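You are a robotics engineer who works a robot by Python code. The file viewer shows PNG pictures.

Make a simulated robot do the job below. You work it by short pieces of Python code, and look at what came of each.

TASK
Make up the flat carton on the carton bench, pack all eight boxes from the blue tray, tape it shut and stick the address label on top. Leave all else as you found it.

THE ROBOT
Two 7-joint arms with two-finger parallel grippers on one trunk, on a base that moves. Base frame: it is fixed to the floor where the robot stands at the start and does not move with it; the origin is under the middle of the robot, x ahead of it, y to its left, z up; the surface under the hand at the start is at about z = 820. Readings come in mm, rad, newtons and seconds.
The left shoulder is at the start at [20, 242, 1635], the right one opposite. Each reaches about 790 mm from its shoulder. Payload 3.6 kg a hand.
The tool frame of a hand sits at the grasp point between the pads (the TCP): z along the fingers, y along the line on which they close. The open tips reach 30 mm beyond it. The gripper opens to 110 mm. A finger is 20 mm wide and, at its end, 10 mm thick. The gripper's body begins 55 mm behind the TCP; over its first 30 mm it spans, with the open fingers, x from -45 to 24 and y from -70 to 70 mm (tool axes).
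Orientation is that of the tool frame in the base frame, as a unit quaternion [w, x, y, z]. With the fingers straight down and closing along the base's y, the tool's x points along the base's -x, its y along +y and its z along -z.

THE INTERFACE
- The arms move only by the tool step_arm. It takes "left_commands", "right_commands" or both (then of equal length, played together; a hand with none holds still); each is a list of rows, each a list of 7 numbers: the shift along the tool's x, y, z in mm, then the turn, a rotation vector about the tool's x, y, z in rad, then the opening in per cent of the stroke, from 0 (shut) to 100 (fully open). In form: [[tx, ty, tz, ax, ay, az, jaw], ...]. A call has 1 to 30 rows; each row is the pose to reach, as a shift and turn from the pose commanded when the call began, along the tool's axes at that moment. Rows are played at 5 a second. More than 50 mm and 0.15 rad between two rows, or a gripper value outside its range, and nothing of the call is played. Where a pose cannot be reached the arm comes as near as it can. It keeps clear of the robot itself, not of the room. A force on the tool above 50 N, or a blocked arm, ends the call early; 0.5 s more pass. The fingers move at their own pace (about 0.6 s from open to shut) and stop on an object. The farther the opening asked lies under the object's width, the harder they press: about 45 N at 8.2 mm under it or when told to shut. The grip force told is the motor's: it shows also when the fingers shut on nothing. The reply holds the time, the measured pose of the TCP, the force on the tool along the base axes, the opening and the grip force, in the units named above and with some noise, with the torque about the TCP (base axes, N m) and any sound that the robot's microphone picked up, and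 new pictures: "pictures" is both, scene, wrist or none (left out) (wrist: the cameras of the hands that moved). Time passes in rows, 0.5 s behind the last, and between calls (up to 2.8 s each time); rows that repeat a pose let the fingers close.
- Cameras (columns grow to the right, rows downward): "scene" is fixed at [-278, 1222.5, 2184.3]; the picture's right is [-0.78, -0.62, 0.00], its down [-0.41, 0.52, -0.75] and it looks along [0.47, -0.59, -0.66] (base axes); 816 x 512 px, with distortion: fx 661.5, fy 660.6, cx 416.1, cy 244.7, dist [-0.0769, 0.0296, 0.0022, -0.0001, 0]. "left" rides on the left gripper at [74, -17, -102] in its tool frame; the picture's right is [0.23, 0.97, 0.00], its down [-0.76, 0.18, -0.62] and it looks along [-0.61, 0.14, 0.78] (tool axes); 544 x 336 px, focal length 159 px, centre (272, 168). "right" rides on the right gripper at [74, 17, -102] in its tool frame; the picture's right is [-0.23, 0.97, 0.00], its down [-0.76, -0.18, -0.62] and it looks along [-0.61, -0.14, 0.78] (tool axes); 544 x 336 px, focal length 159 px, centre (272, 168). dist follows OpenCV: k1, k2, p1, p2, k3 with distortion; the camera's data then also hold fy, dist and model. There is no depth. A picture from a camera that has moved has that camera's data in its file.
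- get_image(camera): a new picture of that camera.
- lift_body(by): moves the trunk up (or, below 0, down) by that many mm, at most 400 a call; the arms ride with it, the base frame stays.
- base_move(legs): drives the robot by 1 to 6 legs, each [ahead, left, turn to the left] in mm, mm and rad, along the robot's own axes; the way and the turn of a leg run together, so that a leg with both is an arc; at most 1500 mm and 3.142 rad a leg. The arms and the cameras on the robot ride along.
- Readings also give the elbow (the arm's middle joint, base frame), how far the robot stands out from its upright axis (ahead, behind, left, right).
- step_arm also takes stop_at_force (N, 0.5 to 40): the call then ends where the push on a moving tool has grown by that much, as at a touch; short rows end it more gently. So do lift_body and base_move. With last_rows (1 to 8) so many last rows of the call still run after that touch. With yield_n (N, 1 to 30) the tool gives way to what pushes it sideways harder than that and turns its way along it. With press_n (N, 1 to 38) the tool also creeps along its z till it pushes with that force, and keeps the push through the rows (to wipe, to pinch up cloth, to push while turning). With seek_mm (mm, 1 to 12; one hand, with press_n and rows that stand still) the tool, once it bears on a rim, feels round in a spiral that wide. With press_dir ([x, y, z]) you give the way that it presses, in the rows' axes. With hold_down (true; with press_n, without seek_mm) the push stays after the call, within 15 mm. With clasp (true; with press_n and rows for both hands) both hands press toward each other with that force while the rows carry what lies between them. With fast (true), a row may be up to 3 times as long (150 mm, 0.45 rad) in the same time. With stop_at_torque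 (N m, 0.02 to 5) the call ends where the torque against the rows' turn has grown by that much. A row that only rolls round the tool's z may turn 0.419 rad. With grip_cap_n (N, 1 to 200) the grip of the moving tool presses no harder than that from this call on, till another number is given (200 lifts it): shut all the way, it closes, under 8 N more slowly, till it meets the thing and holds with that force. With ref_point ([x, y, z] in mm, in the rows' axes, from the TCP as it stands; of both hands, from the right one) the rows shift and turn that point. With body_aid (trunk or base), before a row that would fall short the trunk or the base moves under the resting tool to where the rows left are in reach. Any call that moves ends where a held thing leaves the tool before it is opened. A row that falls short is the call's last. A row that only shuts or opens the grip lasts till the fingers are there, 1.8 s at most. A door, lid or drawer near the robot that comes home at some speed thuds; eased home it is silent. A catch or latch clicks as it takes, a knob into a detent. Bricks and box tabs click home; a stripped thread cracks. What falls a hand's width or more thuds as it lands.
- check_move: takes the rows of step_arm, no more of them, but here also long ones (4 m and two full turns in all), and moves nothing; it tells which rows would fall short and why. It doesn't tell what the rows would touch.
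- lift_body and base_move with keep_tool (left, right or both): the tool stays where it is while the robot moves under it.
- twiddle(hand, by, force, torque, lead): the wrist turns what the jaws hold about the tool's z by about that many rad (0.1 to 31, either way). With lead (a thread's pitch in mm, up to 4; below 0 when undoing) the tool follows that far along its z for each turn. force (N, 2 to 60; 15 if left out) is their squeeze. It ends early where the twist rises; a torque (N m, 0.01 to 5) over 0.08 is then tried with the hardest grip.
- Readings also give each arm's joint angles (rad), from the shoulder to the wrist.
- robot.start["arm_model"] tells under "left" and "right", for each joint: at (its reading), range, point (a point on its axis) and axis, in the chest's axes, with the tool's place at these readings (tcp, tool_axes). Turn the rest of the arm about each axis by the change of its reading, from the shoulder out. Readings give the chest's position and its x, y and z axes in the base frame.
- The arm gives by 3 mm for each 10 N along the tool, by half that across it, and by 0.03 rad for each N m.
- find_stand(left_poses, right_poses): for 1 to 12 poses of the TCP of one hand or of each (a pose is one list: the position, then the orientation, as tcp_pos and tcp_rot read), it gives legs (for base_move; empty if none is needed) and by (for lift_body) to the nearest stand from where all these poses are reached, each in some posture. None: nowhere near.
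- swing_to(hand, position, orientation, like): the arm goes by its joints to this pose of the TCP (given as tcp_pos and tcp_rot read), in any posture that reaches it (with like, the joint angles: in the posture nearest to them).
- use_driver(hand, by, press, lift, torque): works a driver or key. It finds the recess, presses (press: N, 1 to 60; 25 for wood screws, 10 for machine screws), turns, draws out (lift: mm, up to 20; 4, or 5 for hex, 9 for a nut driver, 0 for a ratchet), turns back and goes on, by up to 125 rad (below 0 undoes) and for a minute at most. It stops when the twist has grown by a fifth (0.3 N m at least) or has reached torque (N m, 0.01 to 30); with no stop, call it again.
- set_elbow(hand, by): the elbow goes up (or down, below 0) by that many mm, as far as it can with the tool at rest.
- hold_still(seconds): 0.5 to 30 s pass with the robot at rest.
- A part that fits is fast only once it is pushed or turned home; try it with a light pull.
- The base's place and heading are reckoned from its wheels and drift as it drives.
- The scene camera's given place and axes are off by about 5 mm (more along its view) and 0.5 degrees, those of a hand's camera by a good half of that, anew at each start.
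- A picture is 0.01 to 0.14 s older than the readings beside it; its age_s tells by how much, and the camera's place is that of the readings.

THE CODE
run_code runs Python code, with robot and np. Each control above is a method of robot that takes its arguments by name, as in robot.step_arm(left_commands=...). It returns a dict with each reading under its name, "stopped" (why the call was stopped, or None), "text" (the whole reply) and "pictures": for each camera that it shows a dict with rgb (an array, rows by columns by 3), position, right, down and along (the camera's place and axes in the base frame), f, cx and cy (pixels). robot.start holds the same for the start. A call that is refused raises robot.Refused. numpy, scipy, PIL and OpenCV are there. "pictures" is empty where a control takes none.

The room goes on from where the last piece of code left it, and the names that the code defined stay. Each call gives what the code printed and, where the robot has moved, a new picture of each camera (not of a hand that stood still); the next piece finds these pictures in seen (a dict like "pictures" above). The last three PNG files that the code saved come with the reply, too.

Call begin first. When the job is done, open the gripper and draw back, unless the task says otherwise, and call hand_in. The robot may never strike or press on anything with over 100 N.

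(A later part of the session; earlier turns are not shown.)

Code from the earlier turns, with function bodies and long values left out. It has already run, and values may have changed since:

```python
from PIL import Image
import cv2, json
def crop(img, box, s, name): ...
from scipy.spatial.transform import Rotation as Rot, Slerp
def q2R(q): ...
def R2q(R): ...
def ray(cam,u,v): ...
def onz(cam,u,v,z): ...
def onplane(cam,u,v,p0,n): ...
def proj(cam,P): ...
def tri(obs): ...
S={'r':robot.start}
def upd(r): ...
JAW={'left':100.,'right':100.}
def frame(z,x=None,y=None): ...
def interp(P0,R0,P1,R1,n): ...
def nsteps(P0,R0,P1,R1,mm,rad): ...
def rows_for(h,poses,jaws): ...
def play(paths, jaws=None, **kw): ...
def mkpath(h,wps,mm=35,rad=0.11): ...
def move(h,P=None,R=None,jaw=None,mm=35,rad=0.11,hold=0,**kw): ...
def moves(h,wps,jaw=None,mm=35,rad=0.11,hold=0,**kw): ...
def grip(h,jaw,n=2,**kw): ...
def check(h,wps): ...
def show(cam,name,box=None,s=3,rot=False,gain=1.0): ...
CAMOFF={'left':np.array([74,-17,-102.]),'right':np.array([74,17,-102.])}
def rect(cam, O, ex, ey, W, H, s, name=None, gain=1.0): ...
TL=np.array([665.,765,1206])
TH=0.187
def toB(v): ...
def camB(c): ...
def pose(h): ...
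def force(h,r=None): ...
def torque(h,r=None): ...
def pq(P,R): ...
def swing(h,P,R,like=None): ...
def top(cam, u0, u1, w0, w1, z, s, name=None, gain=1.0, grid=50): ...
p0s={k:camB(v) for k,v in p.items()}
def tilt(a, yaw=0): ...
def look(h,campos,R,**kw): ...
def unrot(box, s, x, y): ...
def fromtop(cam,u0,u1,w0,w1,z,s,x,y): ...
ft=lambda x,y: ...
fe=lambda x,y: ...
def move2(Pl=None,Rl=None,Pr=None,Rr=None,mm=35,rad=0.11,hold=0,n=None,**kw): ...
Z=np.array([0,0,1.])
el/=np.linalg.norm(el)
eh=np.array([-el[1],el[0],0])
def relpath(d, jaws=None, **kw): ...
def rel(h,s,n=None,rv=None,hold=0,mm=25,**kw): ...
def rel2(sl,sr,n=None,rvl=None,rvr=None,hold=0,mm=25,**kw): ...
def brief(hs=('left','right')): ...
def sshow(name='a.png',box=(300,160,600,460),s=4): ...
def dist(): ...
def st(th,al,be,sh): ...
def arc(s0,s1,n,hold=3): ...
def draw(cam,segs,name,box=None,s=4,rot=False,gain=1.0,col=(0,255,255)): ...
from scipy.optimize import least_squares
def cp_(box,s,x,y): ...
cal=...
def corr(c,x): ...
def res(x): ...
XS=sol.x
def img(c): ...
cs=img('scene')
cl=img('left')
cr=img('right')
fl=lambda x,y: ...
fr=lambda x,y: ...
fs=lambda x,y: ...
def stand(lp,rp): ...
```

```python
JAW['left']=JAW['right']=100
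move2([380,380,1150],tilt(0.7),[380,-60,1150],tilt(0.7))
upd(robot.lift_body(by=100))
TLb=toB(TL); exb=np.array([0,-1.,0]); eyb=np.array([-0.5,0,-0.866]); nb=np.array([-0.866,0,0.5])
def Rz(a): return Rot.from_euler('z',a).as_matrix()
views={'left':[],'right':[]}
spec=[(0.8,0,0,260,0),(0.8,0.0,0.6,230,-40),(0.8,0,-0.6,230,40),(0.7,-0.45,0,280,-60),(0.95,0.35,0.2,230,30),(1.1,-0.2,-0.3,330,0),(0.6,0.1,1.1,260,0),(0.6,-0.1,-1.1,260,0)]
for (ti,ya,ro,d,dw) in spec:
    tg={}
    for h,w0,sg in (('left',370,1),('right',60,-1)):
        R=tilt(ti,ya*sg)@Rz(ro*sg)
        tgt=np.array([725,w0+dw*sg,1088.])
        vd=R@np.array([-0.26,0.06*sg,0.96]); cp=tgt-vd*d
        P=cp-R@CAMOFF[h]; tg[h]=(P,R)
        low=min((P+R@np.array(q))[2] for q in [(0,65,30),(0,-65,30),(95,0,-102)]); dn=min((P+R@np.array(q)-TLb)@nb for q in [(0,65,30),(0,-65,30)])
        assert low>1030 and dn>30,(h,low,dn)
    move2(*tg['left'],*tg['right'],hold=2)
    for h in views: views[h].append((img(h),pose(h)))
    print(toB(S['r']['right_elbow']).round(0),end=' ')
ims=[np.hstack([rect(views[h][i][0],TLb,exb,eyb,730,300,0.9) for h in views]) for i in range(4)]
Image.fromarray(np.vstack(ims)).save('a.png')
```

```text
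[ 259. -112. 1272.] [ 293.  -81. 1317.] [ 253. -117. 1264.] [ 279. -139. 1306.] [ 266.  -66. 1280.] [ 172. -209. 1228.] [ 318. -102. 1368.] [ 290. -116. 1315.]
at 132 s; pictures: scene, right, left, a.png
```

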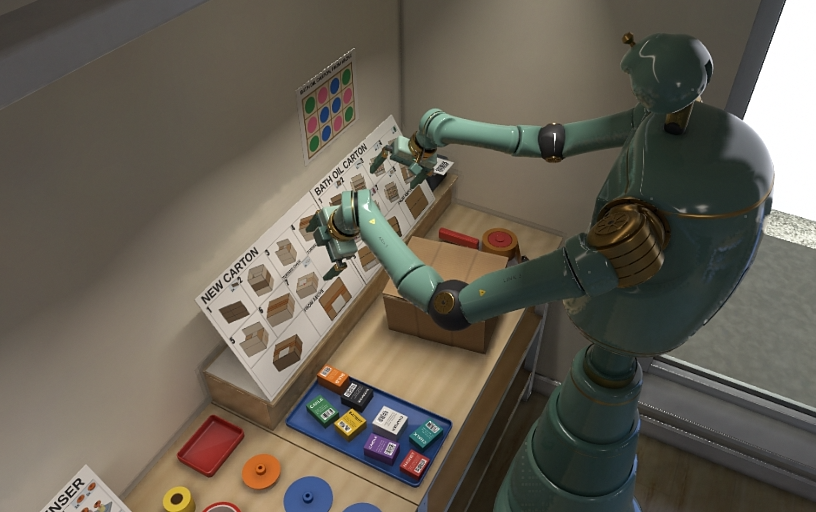

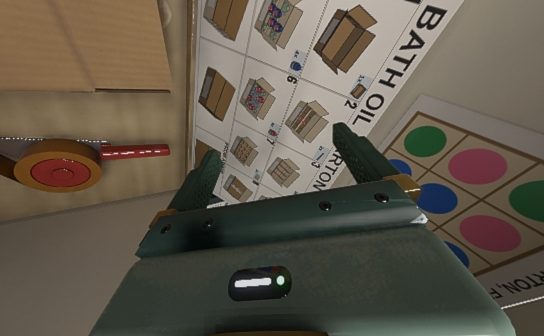

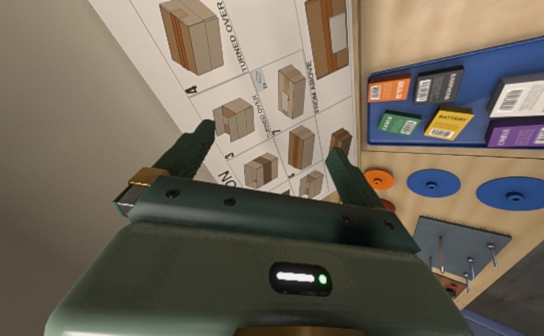

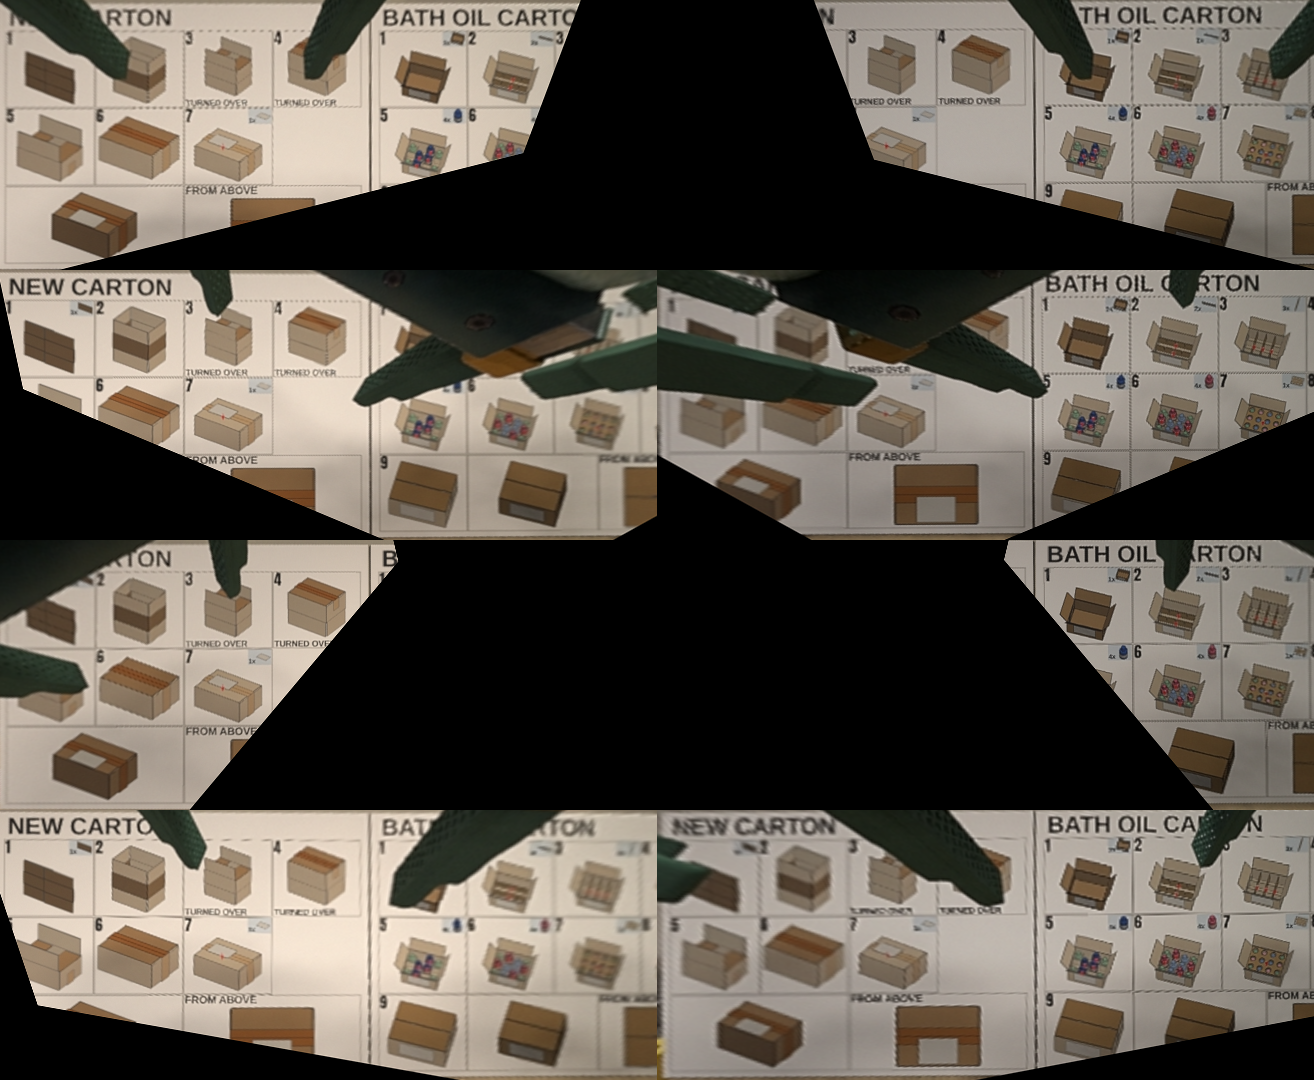

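```python
move2([380,400,1200],tilt(0.5),[380,-80,1200],tilt(0.5))
scv=img('scene')
allv=[(h,c,ps) for h in views for c,ps in views[h]]+[('scene',scv,None)]
sR=1.5
rs=[cv2.GaussianBlur(cv2.cvtColor(rect(c,TLb,exb,eyb,820,300,sR),cv2.COLOR_RGB2GRAY),(0,0),1.5).astype(np.float32) for h,c,ps in allv]
tracks=[]
hw=33;sr=24
for y in range(hw+sr+2,450-hw-sr,40):
    for x in range(hw+sr+2,1230-hw-sr,40):
        Pp=TLb+exb*x/sR+eyb*y/sR
        cand=[i for i,r_ in enumerate(rs[:-1]) if r_[y-hw:y+hw,x-hw:x+hw].min()>42 and r_[y-hw:y+hw,x-hw:x+hw].std()>12]
        if len(cand)<3: continue
        ref=min(cand,key=lambda i:np.linalg.norm(allv[i][1]['position']-Pp))
        T=rs[ref][y-hw:y+hw,x-hw:x+hw]; ob=[]
        for i in cand+[len(rs)-1]:
            m=cv2.matchTemplate(rs[i][y-hw-sr:y+hw+sr,x-hw-sr:x+hw+sr],T,cv2.TM_CCOEFF_NORMED)
            _,mx,_,(a,b)=cv2.minMaxLoc(m)
            if mx<0.88 or not(0<a<2*sr and 0<b<2*sr): continue
            da=0.5*(m[b,a-1]-m[b,a+1])/(m[b,a-1]-2*m[b,a]+m[b,a+1]); db=0.5*(m[b-1,a]-m[b+1,a])/(m[b-1,a]-2*m[b,a]+m[b+1,a])
            Q=TLb+exb*(x+a+da-sr)/sR+eyb*(y+b+db-sr)/sR
            ob.append((i,proj(allv[i][1],Q)[0]))
        if len(ob)>=3: tracks.append(ob)
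print(len(tracks),sum(map(len,tracks)))
def hcorr(c,Rt,x):
    d=dict(c); Rm=Rot.from_rotvec(Rt@x[3:6]).as_matrix()
    d['position']=c['position']+Rt@x[:3]
    for k in ('right','down','along'): d[k]=Rm@c[k]
    return d
obs_by={}
for t,ob in enumerate(tracks):
    for i,uv in ob: obs_by.setdefault(i,[]).append((t,*uv))
obs_by={i:np.array(v) for i,v in obs_by.items()}
def dirs(c,uv):
    if 'dist' in c:
        K=np.array([[c['f'],0,c['cx']],[0,c['fy'],c['cy']],[0,0,1.]]); xy=cv2.undistortPoints(uv.reshape(-1,1,2).copy(),K,np.array(c['dist'],float))[:,0]
    else: xy=(uv-[c['cx'],c['cy']])/c['f']
    return xy[:,:1]*c['right']+xy[:,1:]*c['down']+c['along']
nv=len(allv)-1
def resid(x,full=False):
    n=nb+x[19]*exb+x[20]*eyb; p0=TLb+exb*400+eyb*150+nb*x[18]
    cams={};acc=np.zeros((len(tracks),3));wt=np.zeros(len(tracks))
    for i,o in obs_by.items():
        h,c,ps=allv[i]
        if h=='scene': c=corr(c,x[12:18])
        else: c=hcorr(c,ps[1],(x[0:6] if h=='left' else x[6:12])+x[21+6*i:27+6*i])
        cams[i]=c; d=dirs(c,o[:,1:]); t=((p0-c['position'])@n)/(d@n); Q=c['position']+d*t[:,None]
        w=(c['f']/t)**2; np.add.at(acc,o[:,0].astype(int),Q*w[:,None]); np.add.at(wt,o[:,0].astype(int),w)
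    Q=acc/wt[:,None]
    rr=[(proj(cams[i],Q[o[:,0].astype(int)])-o[:,1:]).ravel() for i,o in obs_by.items()]
    if full: return rr
    c0=corr(corr(p0s['scene'],XS),x[12:18])
    pri=[x[0:3]/3,x[3:6]/.005,x[6:9]/3,x[9:12]/.005,x[12:15]/6,x[15:18]/.008,(x[21:].reshape(-1,6)/[.5,.5,.5,.002,.002,.002]).ravel()]+[(proj(c0,P)[0]-np.array(uv))/1.0 for uv,P in cal]
    return np.concatenate([np.concatenate(rr)/0.6]+pri)
x0=np.zeros(21+6*nv)
sc_=[1,1,1,.002,.002,.002]*3+[1,.002,.002]+[1,1,1,.002,.002,.002]*nv
sol=least_squares(resid,x0,x_scale=sc_,loss='soft_l1',max_nfev=25)
x=sol.x; print(x[:6],x[6:12],x[12:18],x[18:21],sep='\n')
print([round(float(np.sqrt(np.median(r_**2))),2) for r_ in resid(x0,True)]); print([round(float(np.sqrt(np.median(r_**2))),2) for r_ in resid(x,True)])
print(x[21:].reshape(-1,6).std(0)*[1,1,1,1000,1000,1000])
```

```text
210 1625
[ 0.949 -1.671 -1.371 -0.001 -0.006 -0.003]
[ 3.139  0.169  0.146 -0.004 -0.002  0.   ]
[-3.156  1.109 -0.965 -0.002 -0.001  0.002]
[-4.509  0.006 -0.   ]
[0.76, 1.42, 0.69, 1.59, 1.39, 2.07, 1.21, 0.8, 0.41, 0.54, 1.26, 0.37, 1.04, 1.09, 1.03, 0.6, 1.01]
[0.06, 0.06, 0.05, 0.05, 0.05, 0.04, 0.05, 0.06, 0.05, 0.06, 0.04, 0.07, 0.05, 0.05, 0.06, 0.06, 0.05]
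[0.414 0.339 0.541 0.727 0.782 0.674]
at 135 s; pictures: scene, right, left
```

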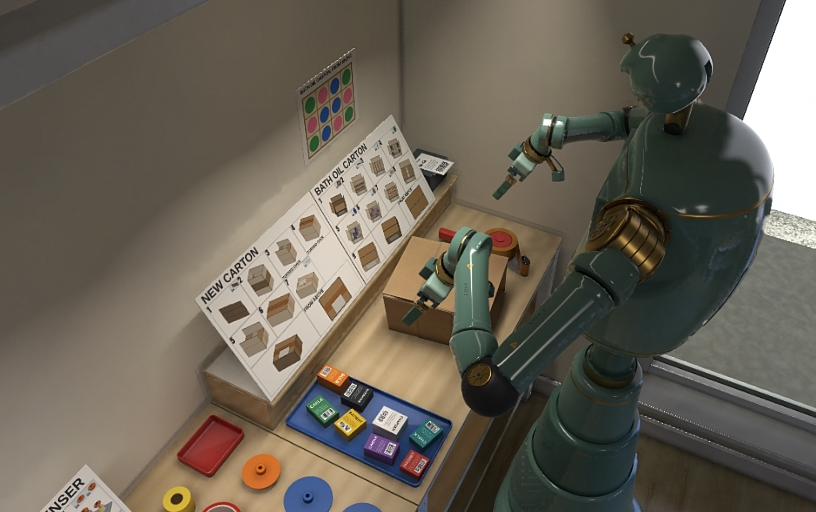

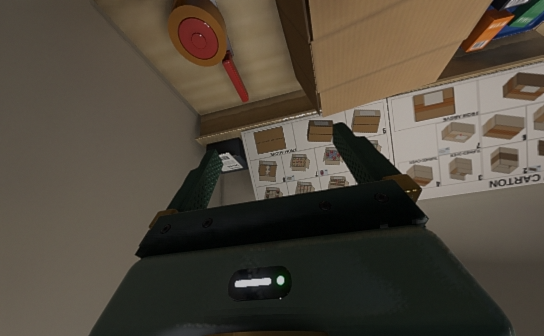

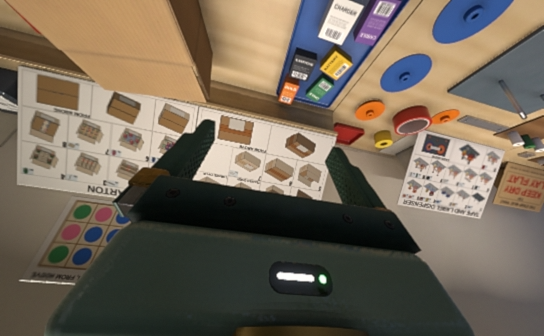

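```python
XH={'left':x[0:6].copy(),'right':x[6:12].copy()}; XS2=x[12:18].copy()
NOM={'left':np.array([[0.229,0.9735,0.0],[-0.7605,0.1786,-0.6243],[-0.6077,0.1429,0.7812]]),'right':np.array([[-0.229,0.9735,0.0],[-0.7605,-0.1786,-0.6243],[-0.6077,-0.1429,0.7812]])}
def fix(d,c):
    if c=='scene': return corr(d,XS2)
    Rt=np.stack([d['right'],d['down'],d['along']],1)@NOM[c]
    return hcorr(d,Rt,XH[c])
def img(c):
    d=camB(robot.get_image(camera=c)['pictures'][c])
    if c=='scene': d=corr(d,XS)
    return fix(d,c)
cl=fix(cl,'left');cr=fix(cr,'right');cs=fix(cs,'scene')
print('C far flap',*tri([fl(1158,194),fr(648,212),fs(316,157)]))
print('D far flap',*tri([fr(357,251),fs(137,497)]))
print('C far wall',*tri([fl(1262,245),fr(642,268),fs(492,195)]))
print('C near wall',*tri([fl(1518,366),fr(568,417),fs(708,238)]))
print('D far wall',*tri([fl(940,266),fs(328,548)]))
print('A far',*tri([fl(885,378),fs(175,712)]))
print('B far',onz(*fr(760,372),821))
print('D near wall',onz(*fl(1098,440),991))
print('C near flap',onz(*fs(890,287),991))
c2l=img('left');c2r=img('right')
top(c2l,280,680,-80,320,991,2.5,'a.png');top(c2r,280,680,-80,320,991,2.5,'b.png');top(img('scene'),280,680,-80,320,991,2.5,'c.png');
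```

```text
C far flap [600.104  37.629 996.472] [2.3, 3.8, 5.4]
D far flap [570.448 257.935 991.114] [1.4, 1.4]
C far wall [528.017  14.045 991.193] [3.2, 0.7, 3.4]
C near wall [424.868  -4.437 991.917] [1.0, 0.5, 1.1]
D far wall [485.28  250.152 993.211] [2.4, 2.4]
A far [572.042 231.687 829.197] [0.3, 0.3]
B far [616.68  -11.213 821.   ]
D near wall [387.063 232.434 991.   ]
C near flap [340.307 -15.206 991.   ]
at 135 s; pictures: a.png, b.png, c.png
```

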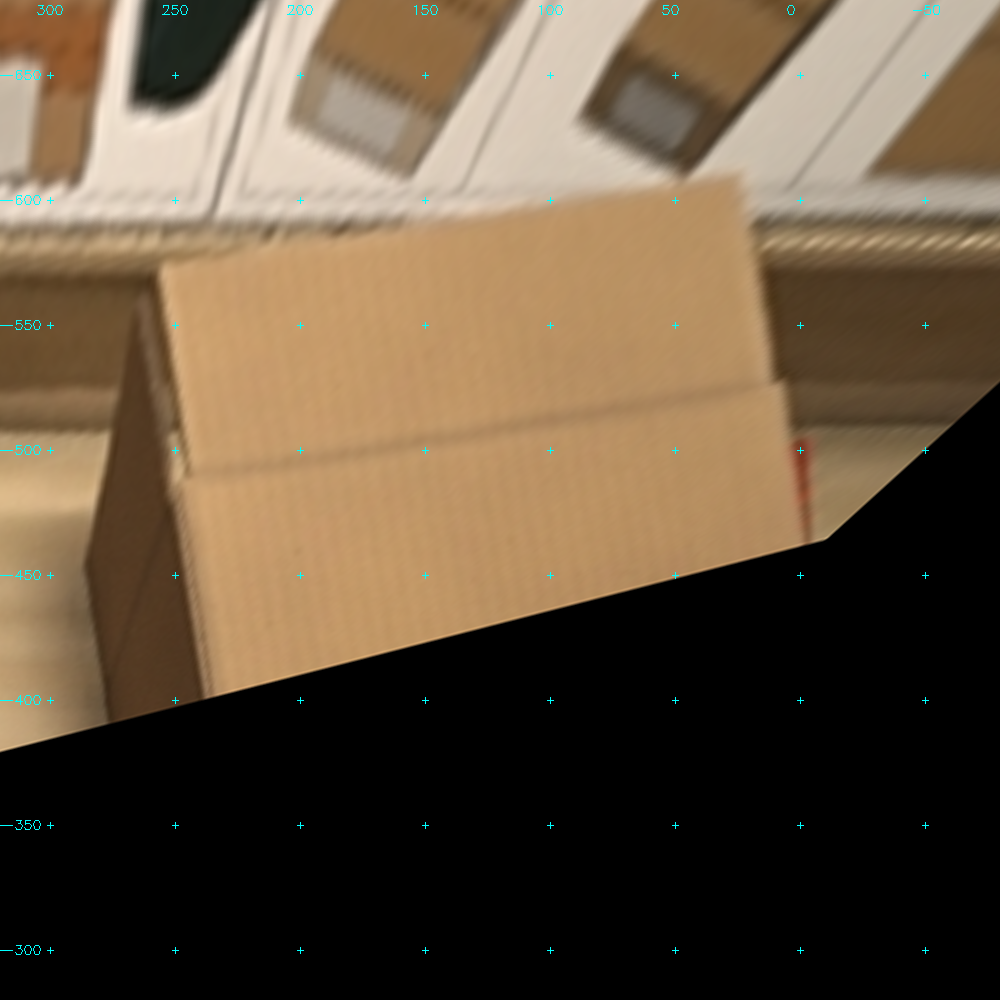

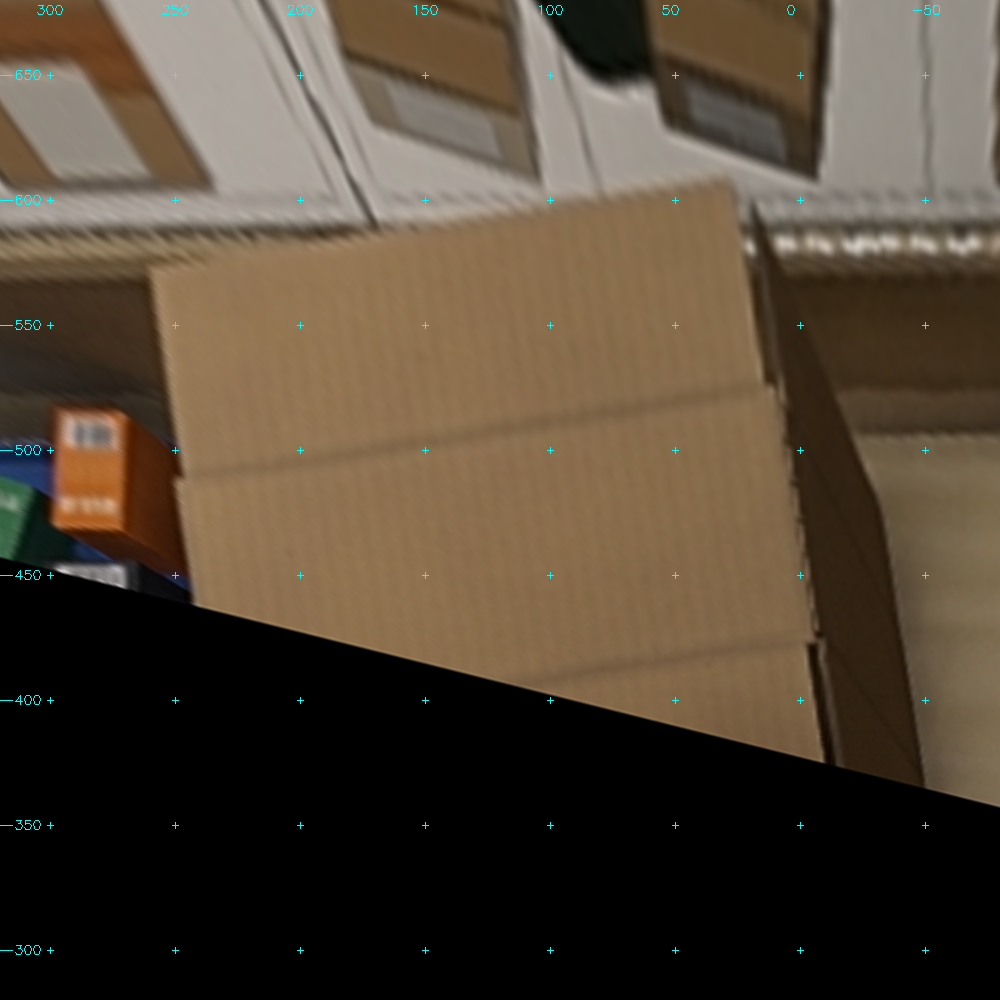

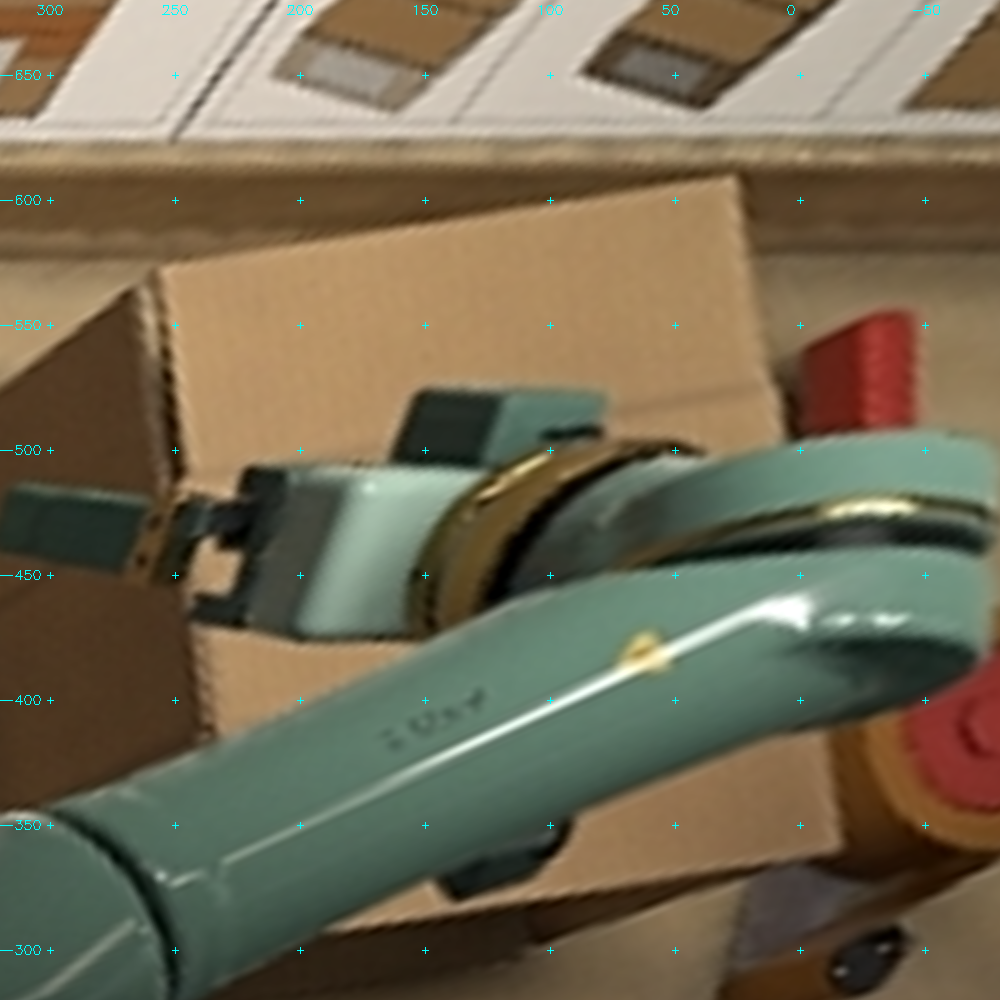

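```python
rk=np.radians(11.3)
vw=Z*np.cos(rk)-el*np.sin(rk); nw=el*np.cos(rk)+Z*np.sin(rk)
topmid=np.array([(488+423)/2,(247-6)/2,991.5])     # middle of the top wall
cen=topmid-vw*(170/2/np.cos(0))*1.0
cen[2]=906.5
gl=cen-el*121-eh*(132-14); gr=cen+el*121-eh*(132-14)
def plan_up(pit,cfin,n=14):
    Rg=frame(eh*np.cos(pit)-vw*np.sin(pit),y=-nw)
    Rfin=Rz(-np.arctan2(eh[1],eh[0]))@Rot.from_rotvec(-el*np.pi/2).as_matrix()
    rv=Rot.from_matrix(Rfin).as_rotvec()
    out={'left':[],'right':[]}
    for k in range(n+1):
        t=k/n; Rk=Rot.from_rotvec(rv*t).as_matrix(); a=np.pi/2*t
        c=cen+(np.array(cfin)-cen)*t; c[2]=820+max(135.5*np.sin(a)+86.5*np.cos(a),0)+12
        out['left'].append((c+Rk@(gl-cen),Rk@Rg)); out['right'].append((c+Rk@(gr-cen),Rk@Rg))
    return out,Rg
for pit in (10,20,30):
    o,Rg=plan_up(np.radians(pit),[430,120,955])
    print(pit,o['left'][-1][0],o['left'][-1][1][:,2])
    print(stand([(gl-Rg[:,2]*50,Rg),(gl,Rg)]+o['left'][2::3],[(gr-Rg[:,2]*50,Rg),(gr,Rg)]+o['right'][2::3]))
print(S['r']['robot x, y, heading'],S['r']['chest position'])
```

```text
10 [ 430.   241.  1085.5] [-0.17  -0.034 -0.985]
legs: [[0.0, -75.0, 0.0]]
by: -100.0
20 [ 430.   241.  1085.5] [-0.335 -0.067 -0.94 ]
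legs: []
by: -100.0
30 [ 430.   241.  1085.5] [-0.49  -0.098 -0.866]
legs: []
by: -100.0
[-27.0, 143.0, 0.186] [-22.7, 147.3, 1476.5]
at 135 s; pictures: scene
```

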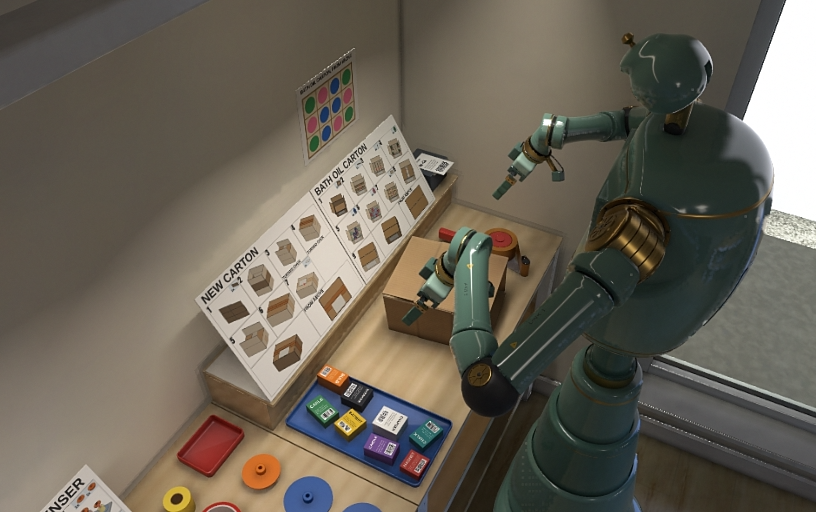

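```python
upd(robot.lift_body(by=-100))
def check2(lp,rp):
    a={}
    if lp: a['left_commands']=rows_for('left',[(np.array(P,float),R) for P,R in lp],[JAW['left']]*len(lp))
    if rp: a['right_commands']=rows_for('right',[(np.array(P,float),R) for P,R in rp],[JAW['right']]*len(rp))
    return robot.check_move(**a)['text']
for pit in (20,30):
    o,Rg=plan_up(np.radians(pit),[430,120,955])
    pre=lambda g:[(g-eh*70+Z*150,Rg),(g-Rg[:,2]*55,Rg),(g,Rg)]
    print(pit,check2(pre(gl)+o['left'],pre(gr)+o['right']))
brief()
```

```text
20 left hand would fall short: row 1, 2, 3, 4, 5, 6, 7, 8, 9 (row 1: the arm would meet the robot's body; short by 124.0 mm and 0.401 rad; another posture of the arm reaches the last pose; with body_aid the robot looks for a place from which the rows are in reach)
right hand would fall short: row 1 (row 1: joint 4 at its end (1 is at the shoulder); short by 68.0 mm and 0.489 rad; another posture of the arm reaches the last pose; with body_aid the robot looks for a place from which the rows are in reach)
30 left hand would fall short: row 1, 2, 3, 4, 5, 6 (row 1: the arm would meet the robot's body; short by 115.0 mm and 0.297 rad; another posture of the arm reaches the last pose; with body_aid the robot looks for a place from which the rows are in reach)
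right hand would fall short: row 1 (row 1: joint 4 at its end (1 is at the shoulder); short by 65.0 mm and 0.367 rad; another posture of the arm reaches the last pose; with body_aid the robot looks for a place from which the rows are in reach)
left [ 378.7  398.2 1101.7] z [ 0.48  0.   -0.88] x [-0.88 -0.01 -0.48] F [-0.8 -0.5  0. ] T [ 0.02 -0.    0.02] gap 110.3 gf 0.1 elb [ 145.  647. 1238.]
right [ 381.2  -80.3 1100. ] z [ 0.48 -0.   -0.88] x [-0.88  0.   -0.48] F [ 0.1  0.1 -0.1] T [0.01 0.03 0.  ] gap 110.0 gf 0.1 elb [ 154. -332. 1214.]
at 137 s; pictures: scene, right, left
```

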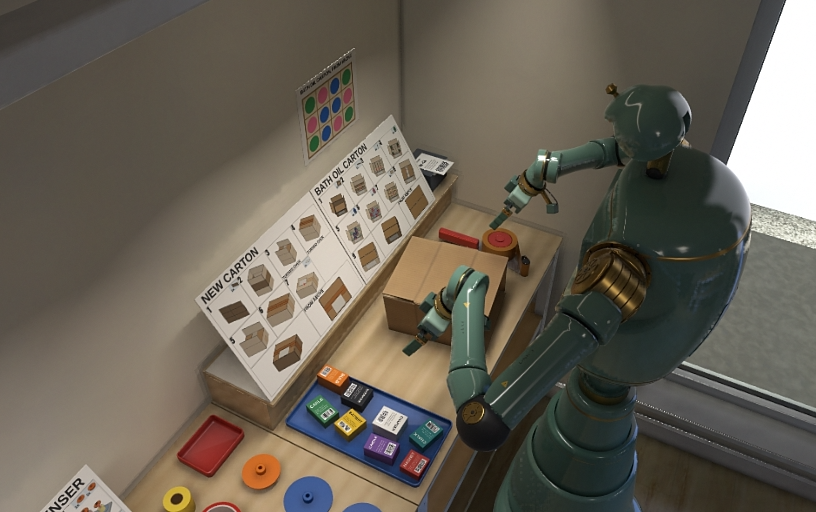

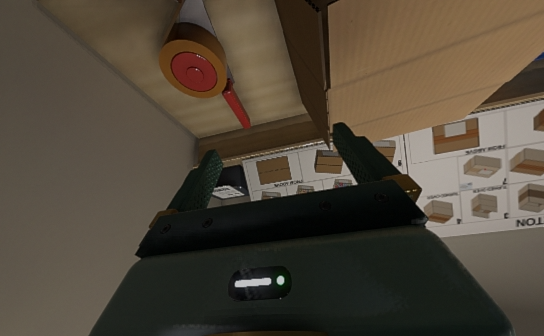

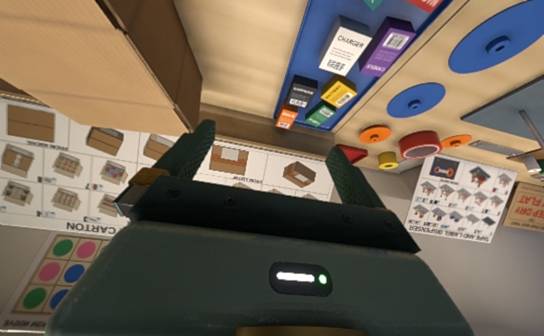

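```python
upd(robot.set_elbow(hand='right',by=-70)); brief('right')
upd(robot.base_move(legs=[[-140,30,0]])); brief()
def basepos():
    b=S['r']['robot x, y, heading']; return toB([b[0],b[1],0])[:2].round(1), round(b[2]-TH,3), toB(S['r']['chest position']).round(0)
print(basepos())
for pit in (20,30):
    o,Rg=plan_up(np.radians(pit),[420,120,955])
    pre=lambda g:[(g-eh*70+Z*100,Rg),(g-Rg[:,2]*55,Rg),(g,Rg)]
    print(pit,check2(pre(gl)+o['left'],pre(gr)+o['right']))
```

```text
right [ 379.5  -79.7 1099.1] z [ 0.48 -0.   -0.88] x [-0.88  0.   -0.48] F [ 0.2 -0.6 -0.7] T [ 0.01 -0.    0.  ] gap 110.0 gf 0.1 elb [ 121. -283. 1140.]
left [ 241.4  425.4 1100.5] z [ 0.48 -0.   -0.88] x [-0.88 -0.   -0.48] F [ 0.2 -0.4 -0.2] T [ 0.01 -0.   -0.03] gap 110.3 gf 0.0 elb [   8.  674. 1232.]
right [ 240.   -52.  1097.6] z [ 0.48 -0.01 -0.88] x [-0.88  0.01 -0.48] F [ 0.3 -0.3 -0.5] T [-0.03  0.01  0.03] gap 110.0 gf 0.2 elb [ -20. -253. 1140.]
(array([-142.8,  178. ]), -0.003, array([-127.,  177., 1376.]))
20 left hand would fall short: row 18 (row 18: the arm is stretched; short by 10.0 mm and 0.07 rad; the last pose is in reach with the trunk moved by -100.0 mm; with body_aid the robot looks for a place from which the rows are in reach)
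30 left hand would fall short: row 17, 18 (row 17: the arm is stretched; short by 8.0 mm and 0.07 rad; the last pose is in reach with the trunk moved by -200.0 mm; with body_aid the robot looks for a place from which the rows are in reach)
right hand would fall short: row 18 (row 18: the arm is stretched; short by 13.0 mm and 0.122 rad; the last pose is in reach with the trunk moved by -150.0 mm; with body_aid the robot looks for a place from which the rows are in reach)
at 140 s; pictures: scene, right, left
```

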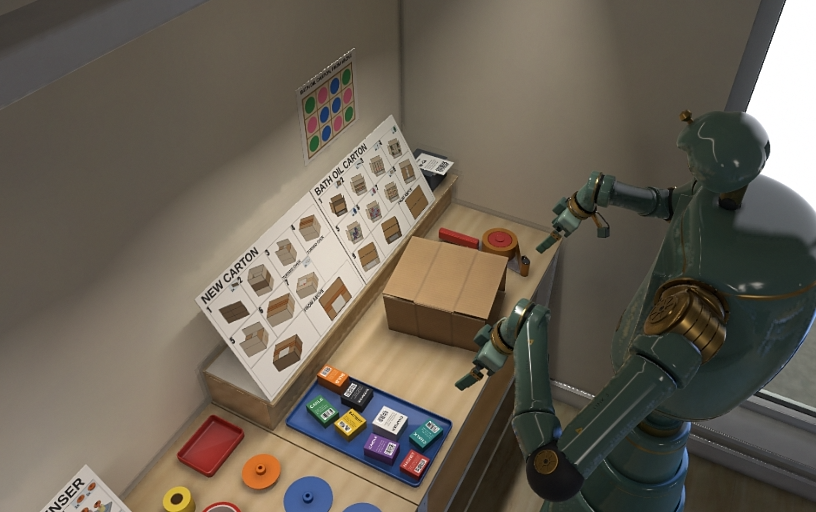

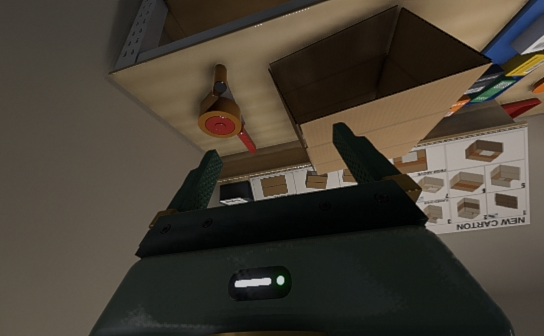

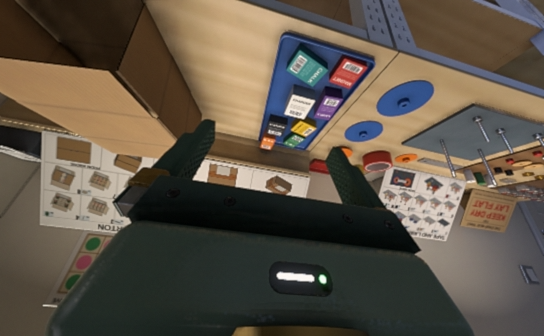

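```python
o,Rg=plan_up(np.radians(15),[405,120,955])
pre=lambda g:[(g-eh*100+Z*100,Rg),(g-eh*85+Z*20,Rg),(g,Rg)]
print(check2(pre(gl)+o['left'],pre(gr)+o['right']))
JAW['left']=JAW['right']=40
move2(gl-eh*100+Z*100,Rg,gr-eh*100+Z*100,Rg)
move2(gl-eh*85+Z*20,Rg,gr-eh*85+Z*20,Rg,hold=1); brief()
cl=img('left');cr=img('right')
segs=[]
for g in (gl,gr):
    e=g-eh*14; segs+=[(e-vw*82,e+vw*82),(e-vw*82,e-vw*82+eh*83),(e+vw*82,e+vw*82+eh*83)]
draw(cl,segs,'a.png',(0,0,544,230),3,rot=True,gain=1.4);draw(cr,segs,'b.png',(0,0,544,230),3,rot=True,gain=1.4)
```

```text
every row is in reach
left [239.  189.  926.7] z [ 0.96  0.1  -0.25] x [-0.23 -0.23 -0.95] F [-0.3 -0.4  0.3] T [ 0.01 -0.03  0.03] gap 44.0 gf 0.2 elb [   1.  431. 1082.]
right [274.5 -44.  925.7] z [ 0.96  0.11 -0.25] x [-0.22 -0.23 -0.95] F [0.2 0.4 1.1] T [ 0.02 -0.    0.01] gap 43.7 gf 0.1 elb [-115. -220. 1108.]
at 143 s; pictures: scene, right, left, a.png, b.png
```

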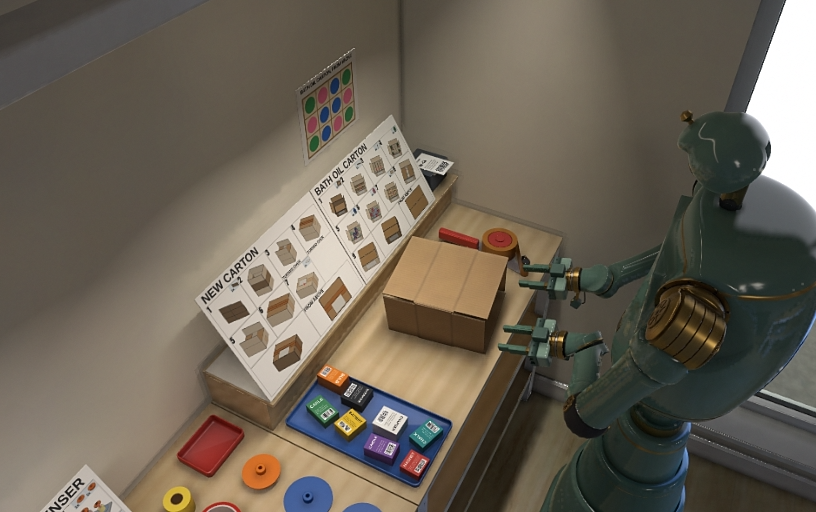

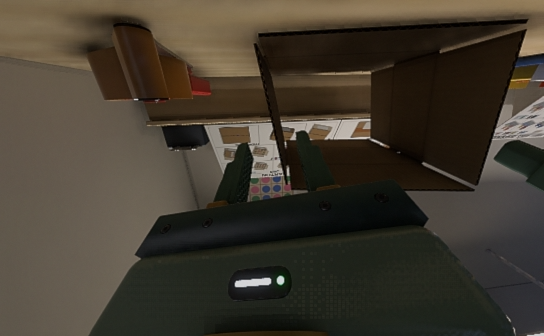

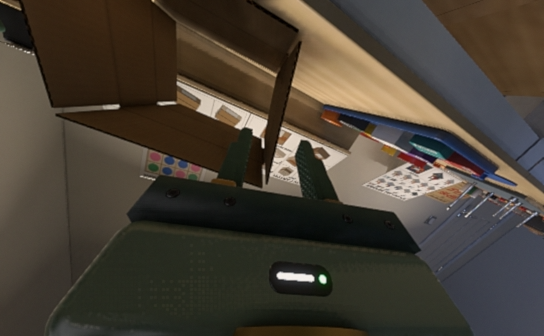

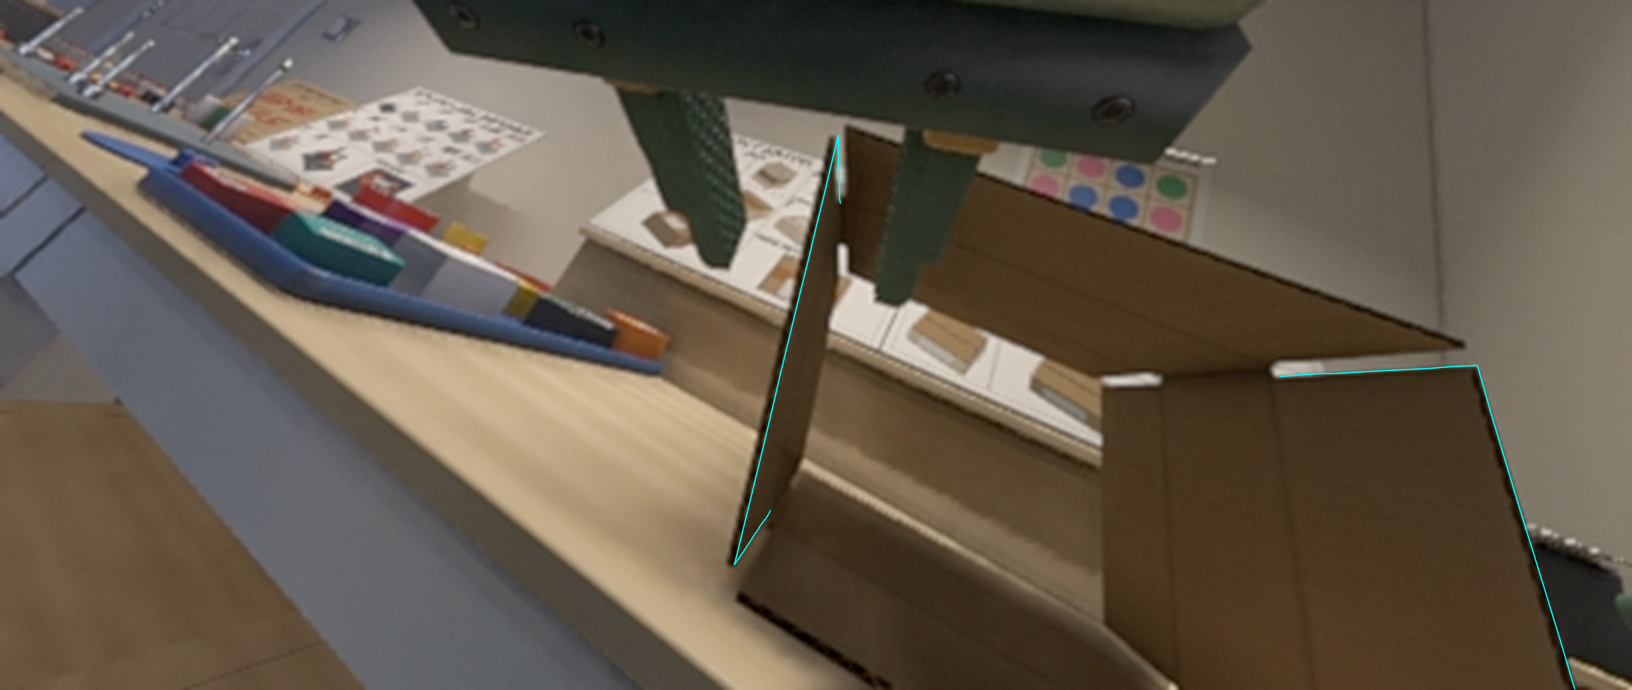

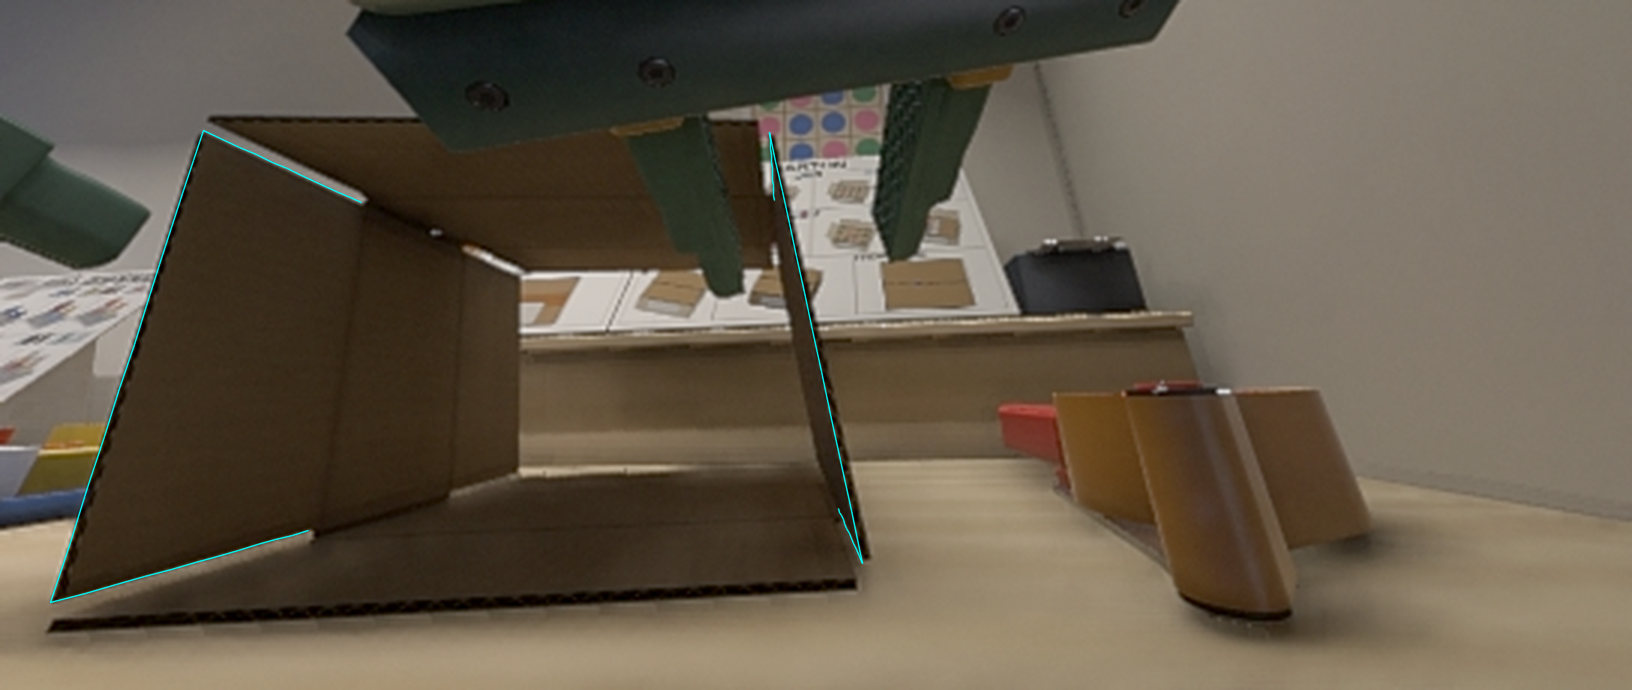

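```python
move2(gl-el*1,Rg,gr,Rg,mm=20,hold=1); brief()
JAW['left']=JAW['right']=0
rel2([0,0,0],[0,0,0],n=3,grip_cap_n=25); brief()
def rack(a0,a1,n,hold=2):
    l=[]
    for k in range(1,n+1):
        a=np.radians(a0+(a1-a0)*k/n); l.append((Z*85*(np.cos(a)-np.cos(np.radians(a0))),eh*(a-np.radians(a0))))
    return relpath({'left':l+[l[-1]]*hold,'right':l+[l[-1]]*hold})
rack(-11.3,21,12,hold=5); brief(); cs=sshow('a.png')
rack(21,0,8); brief()
JAW['left']=JAW['right']=35
rel2([0,0,0],[0,0,0],n=3); brief()
rel2(-eh*85+Z*20,-eh*85+Z*20,hold=1)
cl=img('left');cr=img('right')
show(cl,'b.png',(0,0,544,230),3,rot=True,gain=1.4);show(cr,'c.png',(0,0,544,230),3,rot=True,gain=1.4)
```

```text
left [322.3 203.3 907.1] z [ 0.96  0.1  -0.26] x [-0.23 -0.22 -0.95] F [-1.2  0.2 -1.1] T [0.02 0.04 0.03] gap 44.0 gf 0.1 elb [  44.  415. 1103.]
right [365.6 -35.2 906.8] z [ 0.96  0.09 -0.25] x [-0.23 -0.22 -0.95] F [ 0.1  0.2 -0.1] T [-0.02 -0.01  0.02] gap 43.7 gf 0.0 elb [ -42. -180. 1094.]
left [322.7 203.1 905.8] z [ 0.96  0.1  -0.26] x [-0.23 -0.22 -0.95] F [0.2 0.3 1.2] T [-0.13  0.36 -0.09] gap 2.7 gf 28.1 elb [  44.  415. 1103.]
right [365.6 -35.5 906.6] z [ 0.96  0.1  -0.25] x [-0.23 -0.22 -0.95] F [0.9 0.6 0.3] T [ 0.16 -0.37  0.1 ] gap 2.7 gf 27.3 elb [ -40. -177. 1093.]
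left [320.7 205.1 903.7] z [ 0.94  0.24 -0.24] x [-0.31  0.3  -0.9 ] F [ 1.2 -3.3  1.9] T [-0.09  0.04 -0.18] gap 2.7 gf 28.1 elb [  50.  385. 1106.]
right [363.5 -34.4 904.7] z [ 0.94  0.24 -0.24] x [-0.31  0.3  -0.9 ] F [ 0.2  3.1 -1.1] T [-0.02 -0.09  0.13] gap 2.7 gf 28.0 elb [ -39. -195. 1098.]
left [322.7 204.3 909. ] z [ 0.96  0.15 -0.26] x [-0.26 -0.03 -0.97] F [ 0.4 -2.3  2.4] T [-0.01  0.   -0.2 ] gap 2.7 gf 28.2 elb [  48.  413. 1104.]
right [363.5 -36.5 909.5] z [ 0.95  0.15 -0.26] x [-0.26 -0.03 -0.97] F [ 0.6  3.3 -1.5] T [ 0.11 -0.05  0.2 ] gap 2.7 gf 27.4 elb [ -47. -179. 1092.]
left [323.5 206.5 907.6] z [ 0.95  0.15 -0.26] x [-0.26 -0.03 -0.97] F [-0.5  0.1 -0.6] T [ 0.02 -0.    0.01] gap 38.6 gf 0.1 elb [  46.  403. 1105.]
right [363.3 -37.6 910.5] z [ 0.95  0.15 -0.27] x [-0.26 -0.04 -0.96] F [ 0.7 -0.   0.3] T [-0.01  0.01 -0.02] gap 38.9 gf 0.0 elb [ -47. -179. 1092.]
at 156 s; pictures: scene, right, left, a.png, b.png, c.png
```

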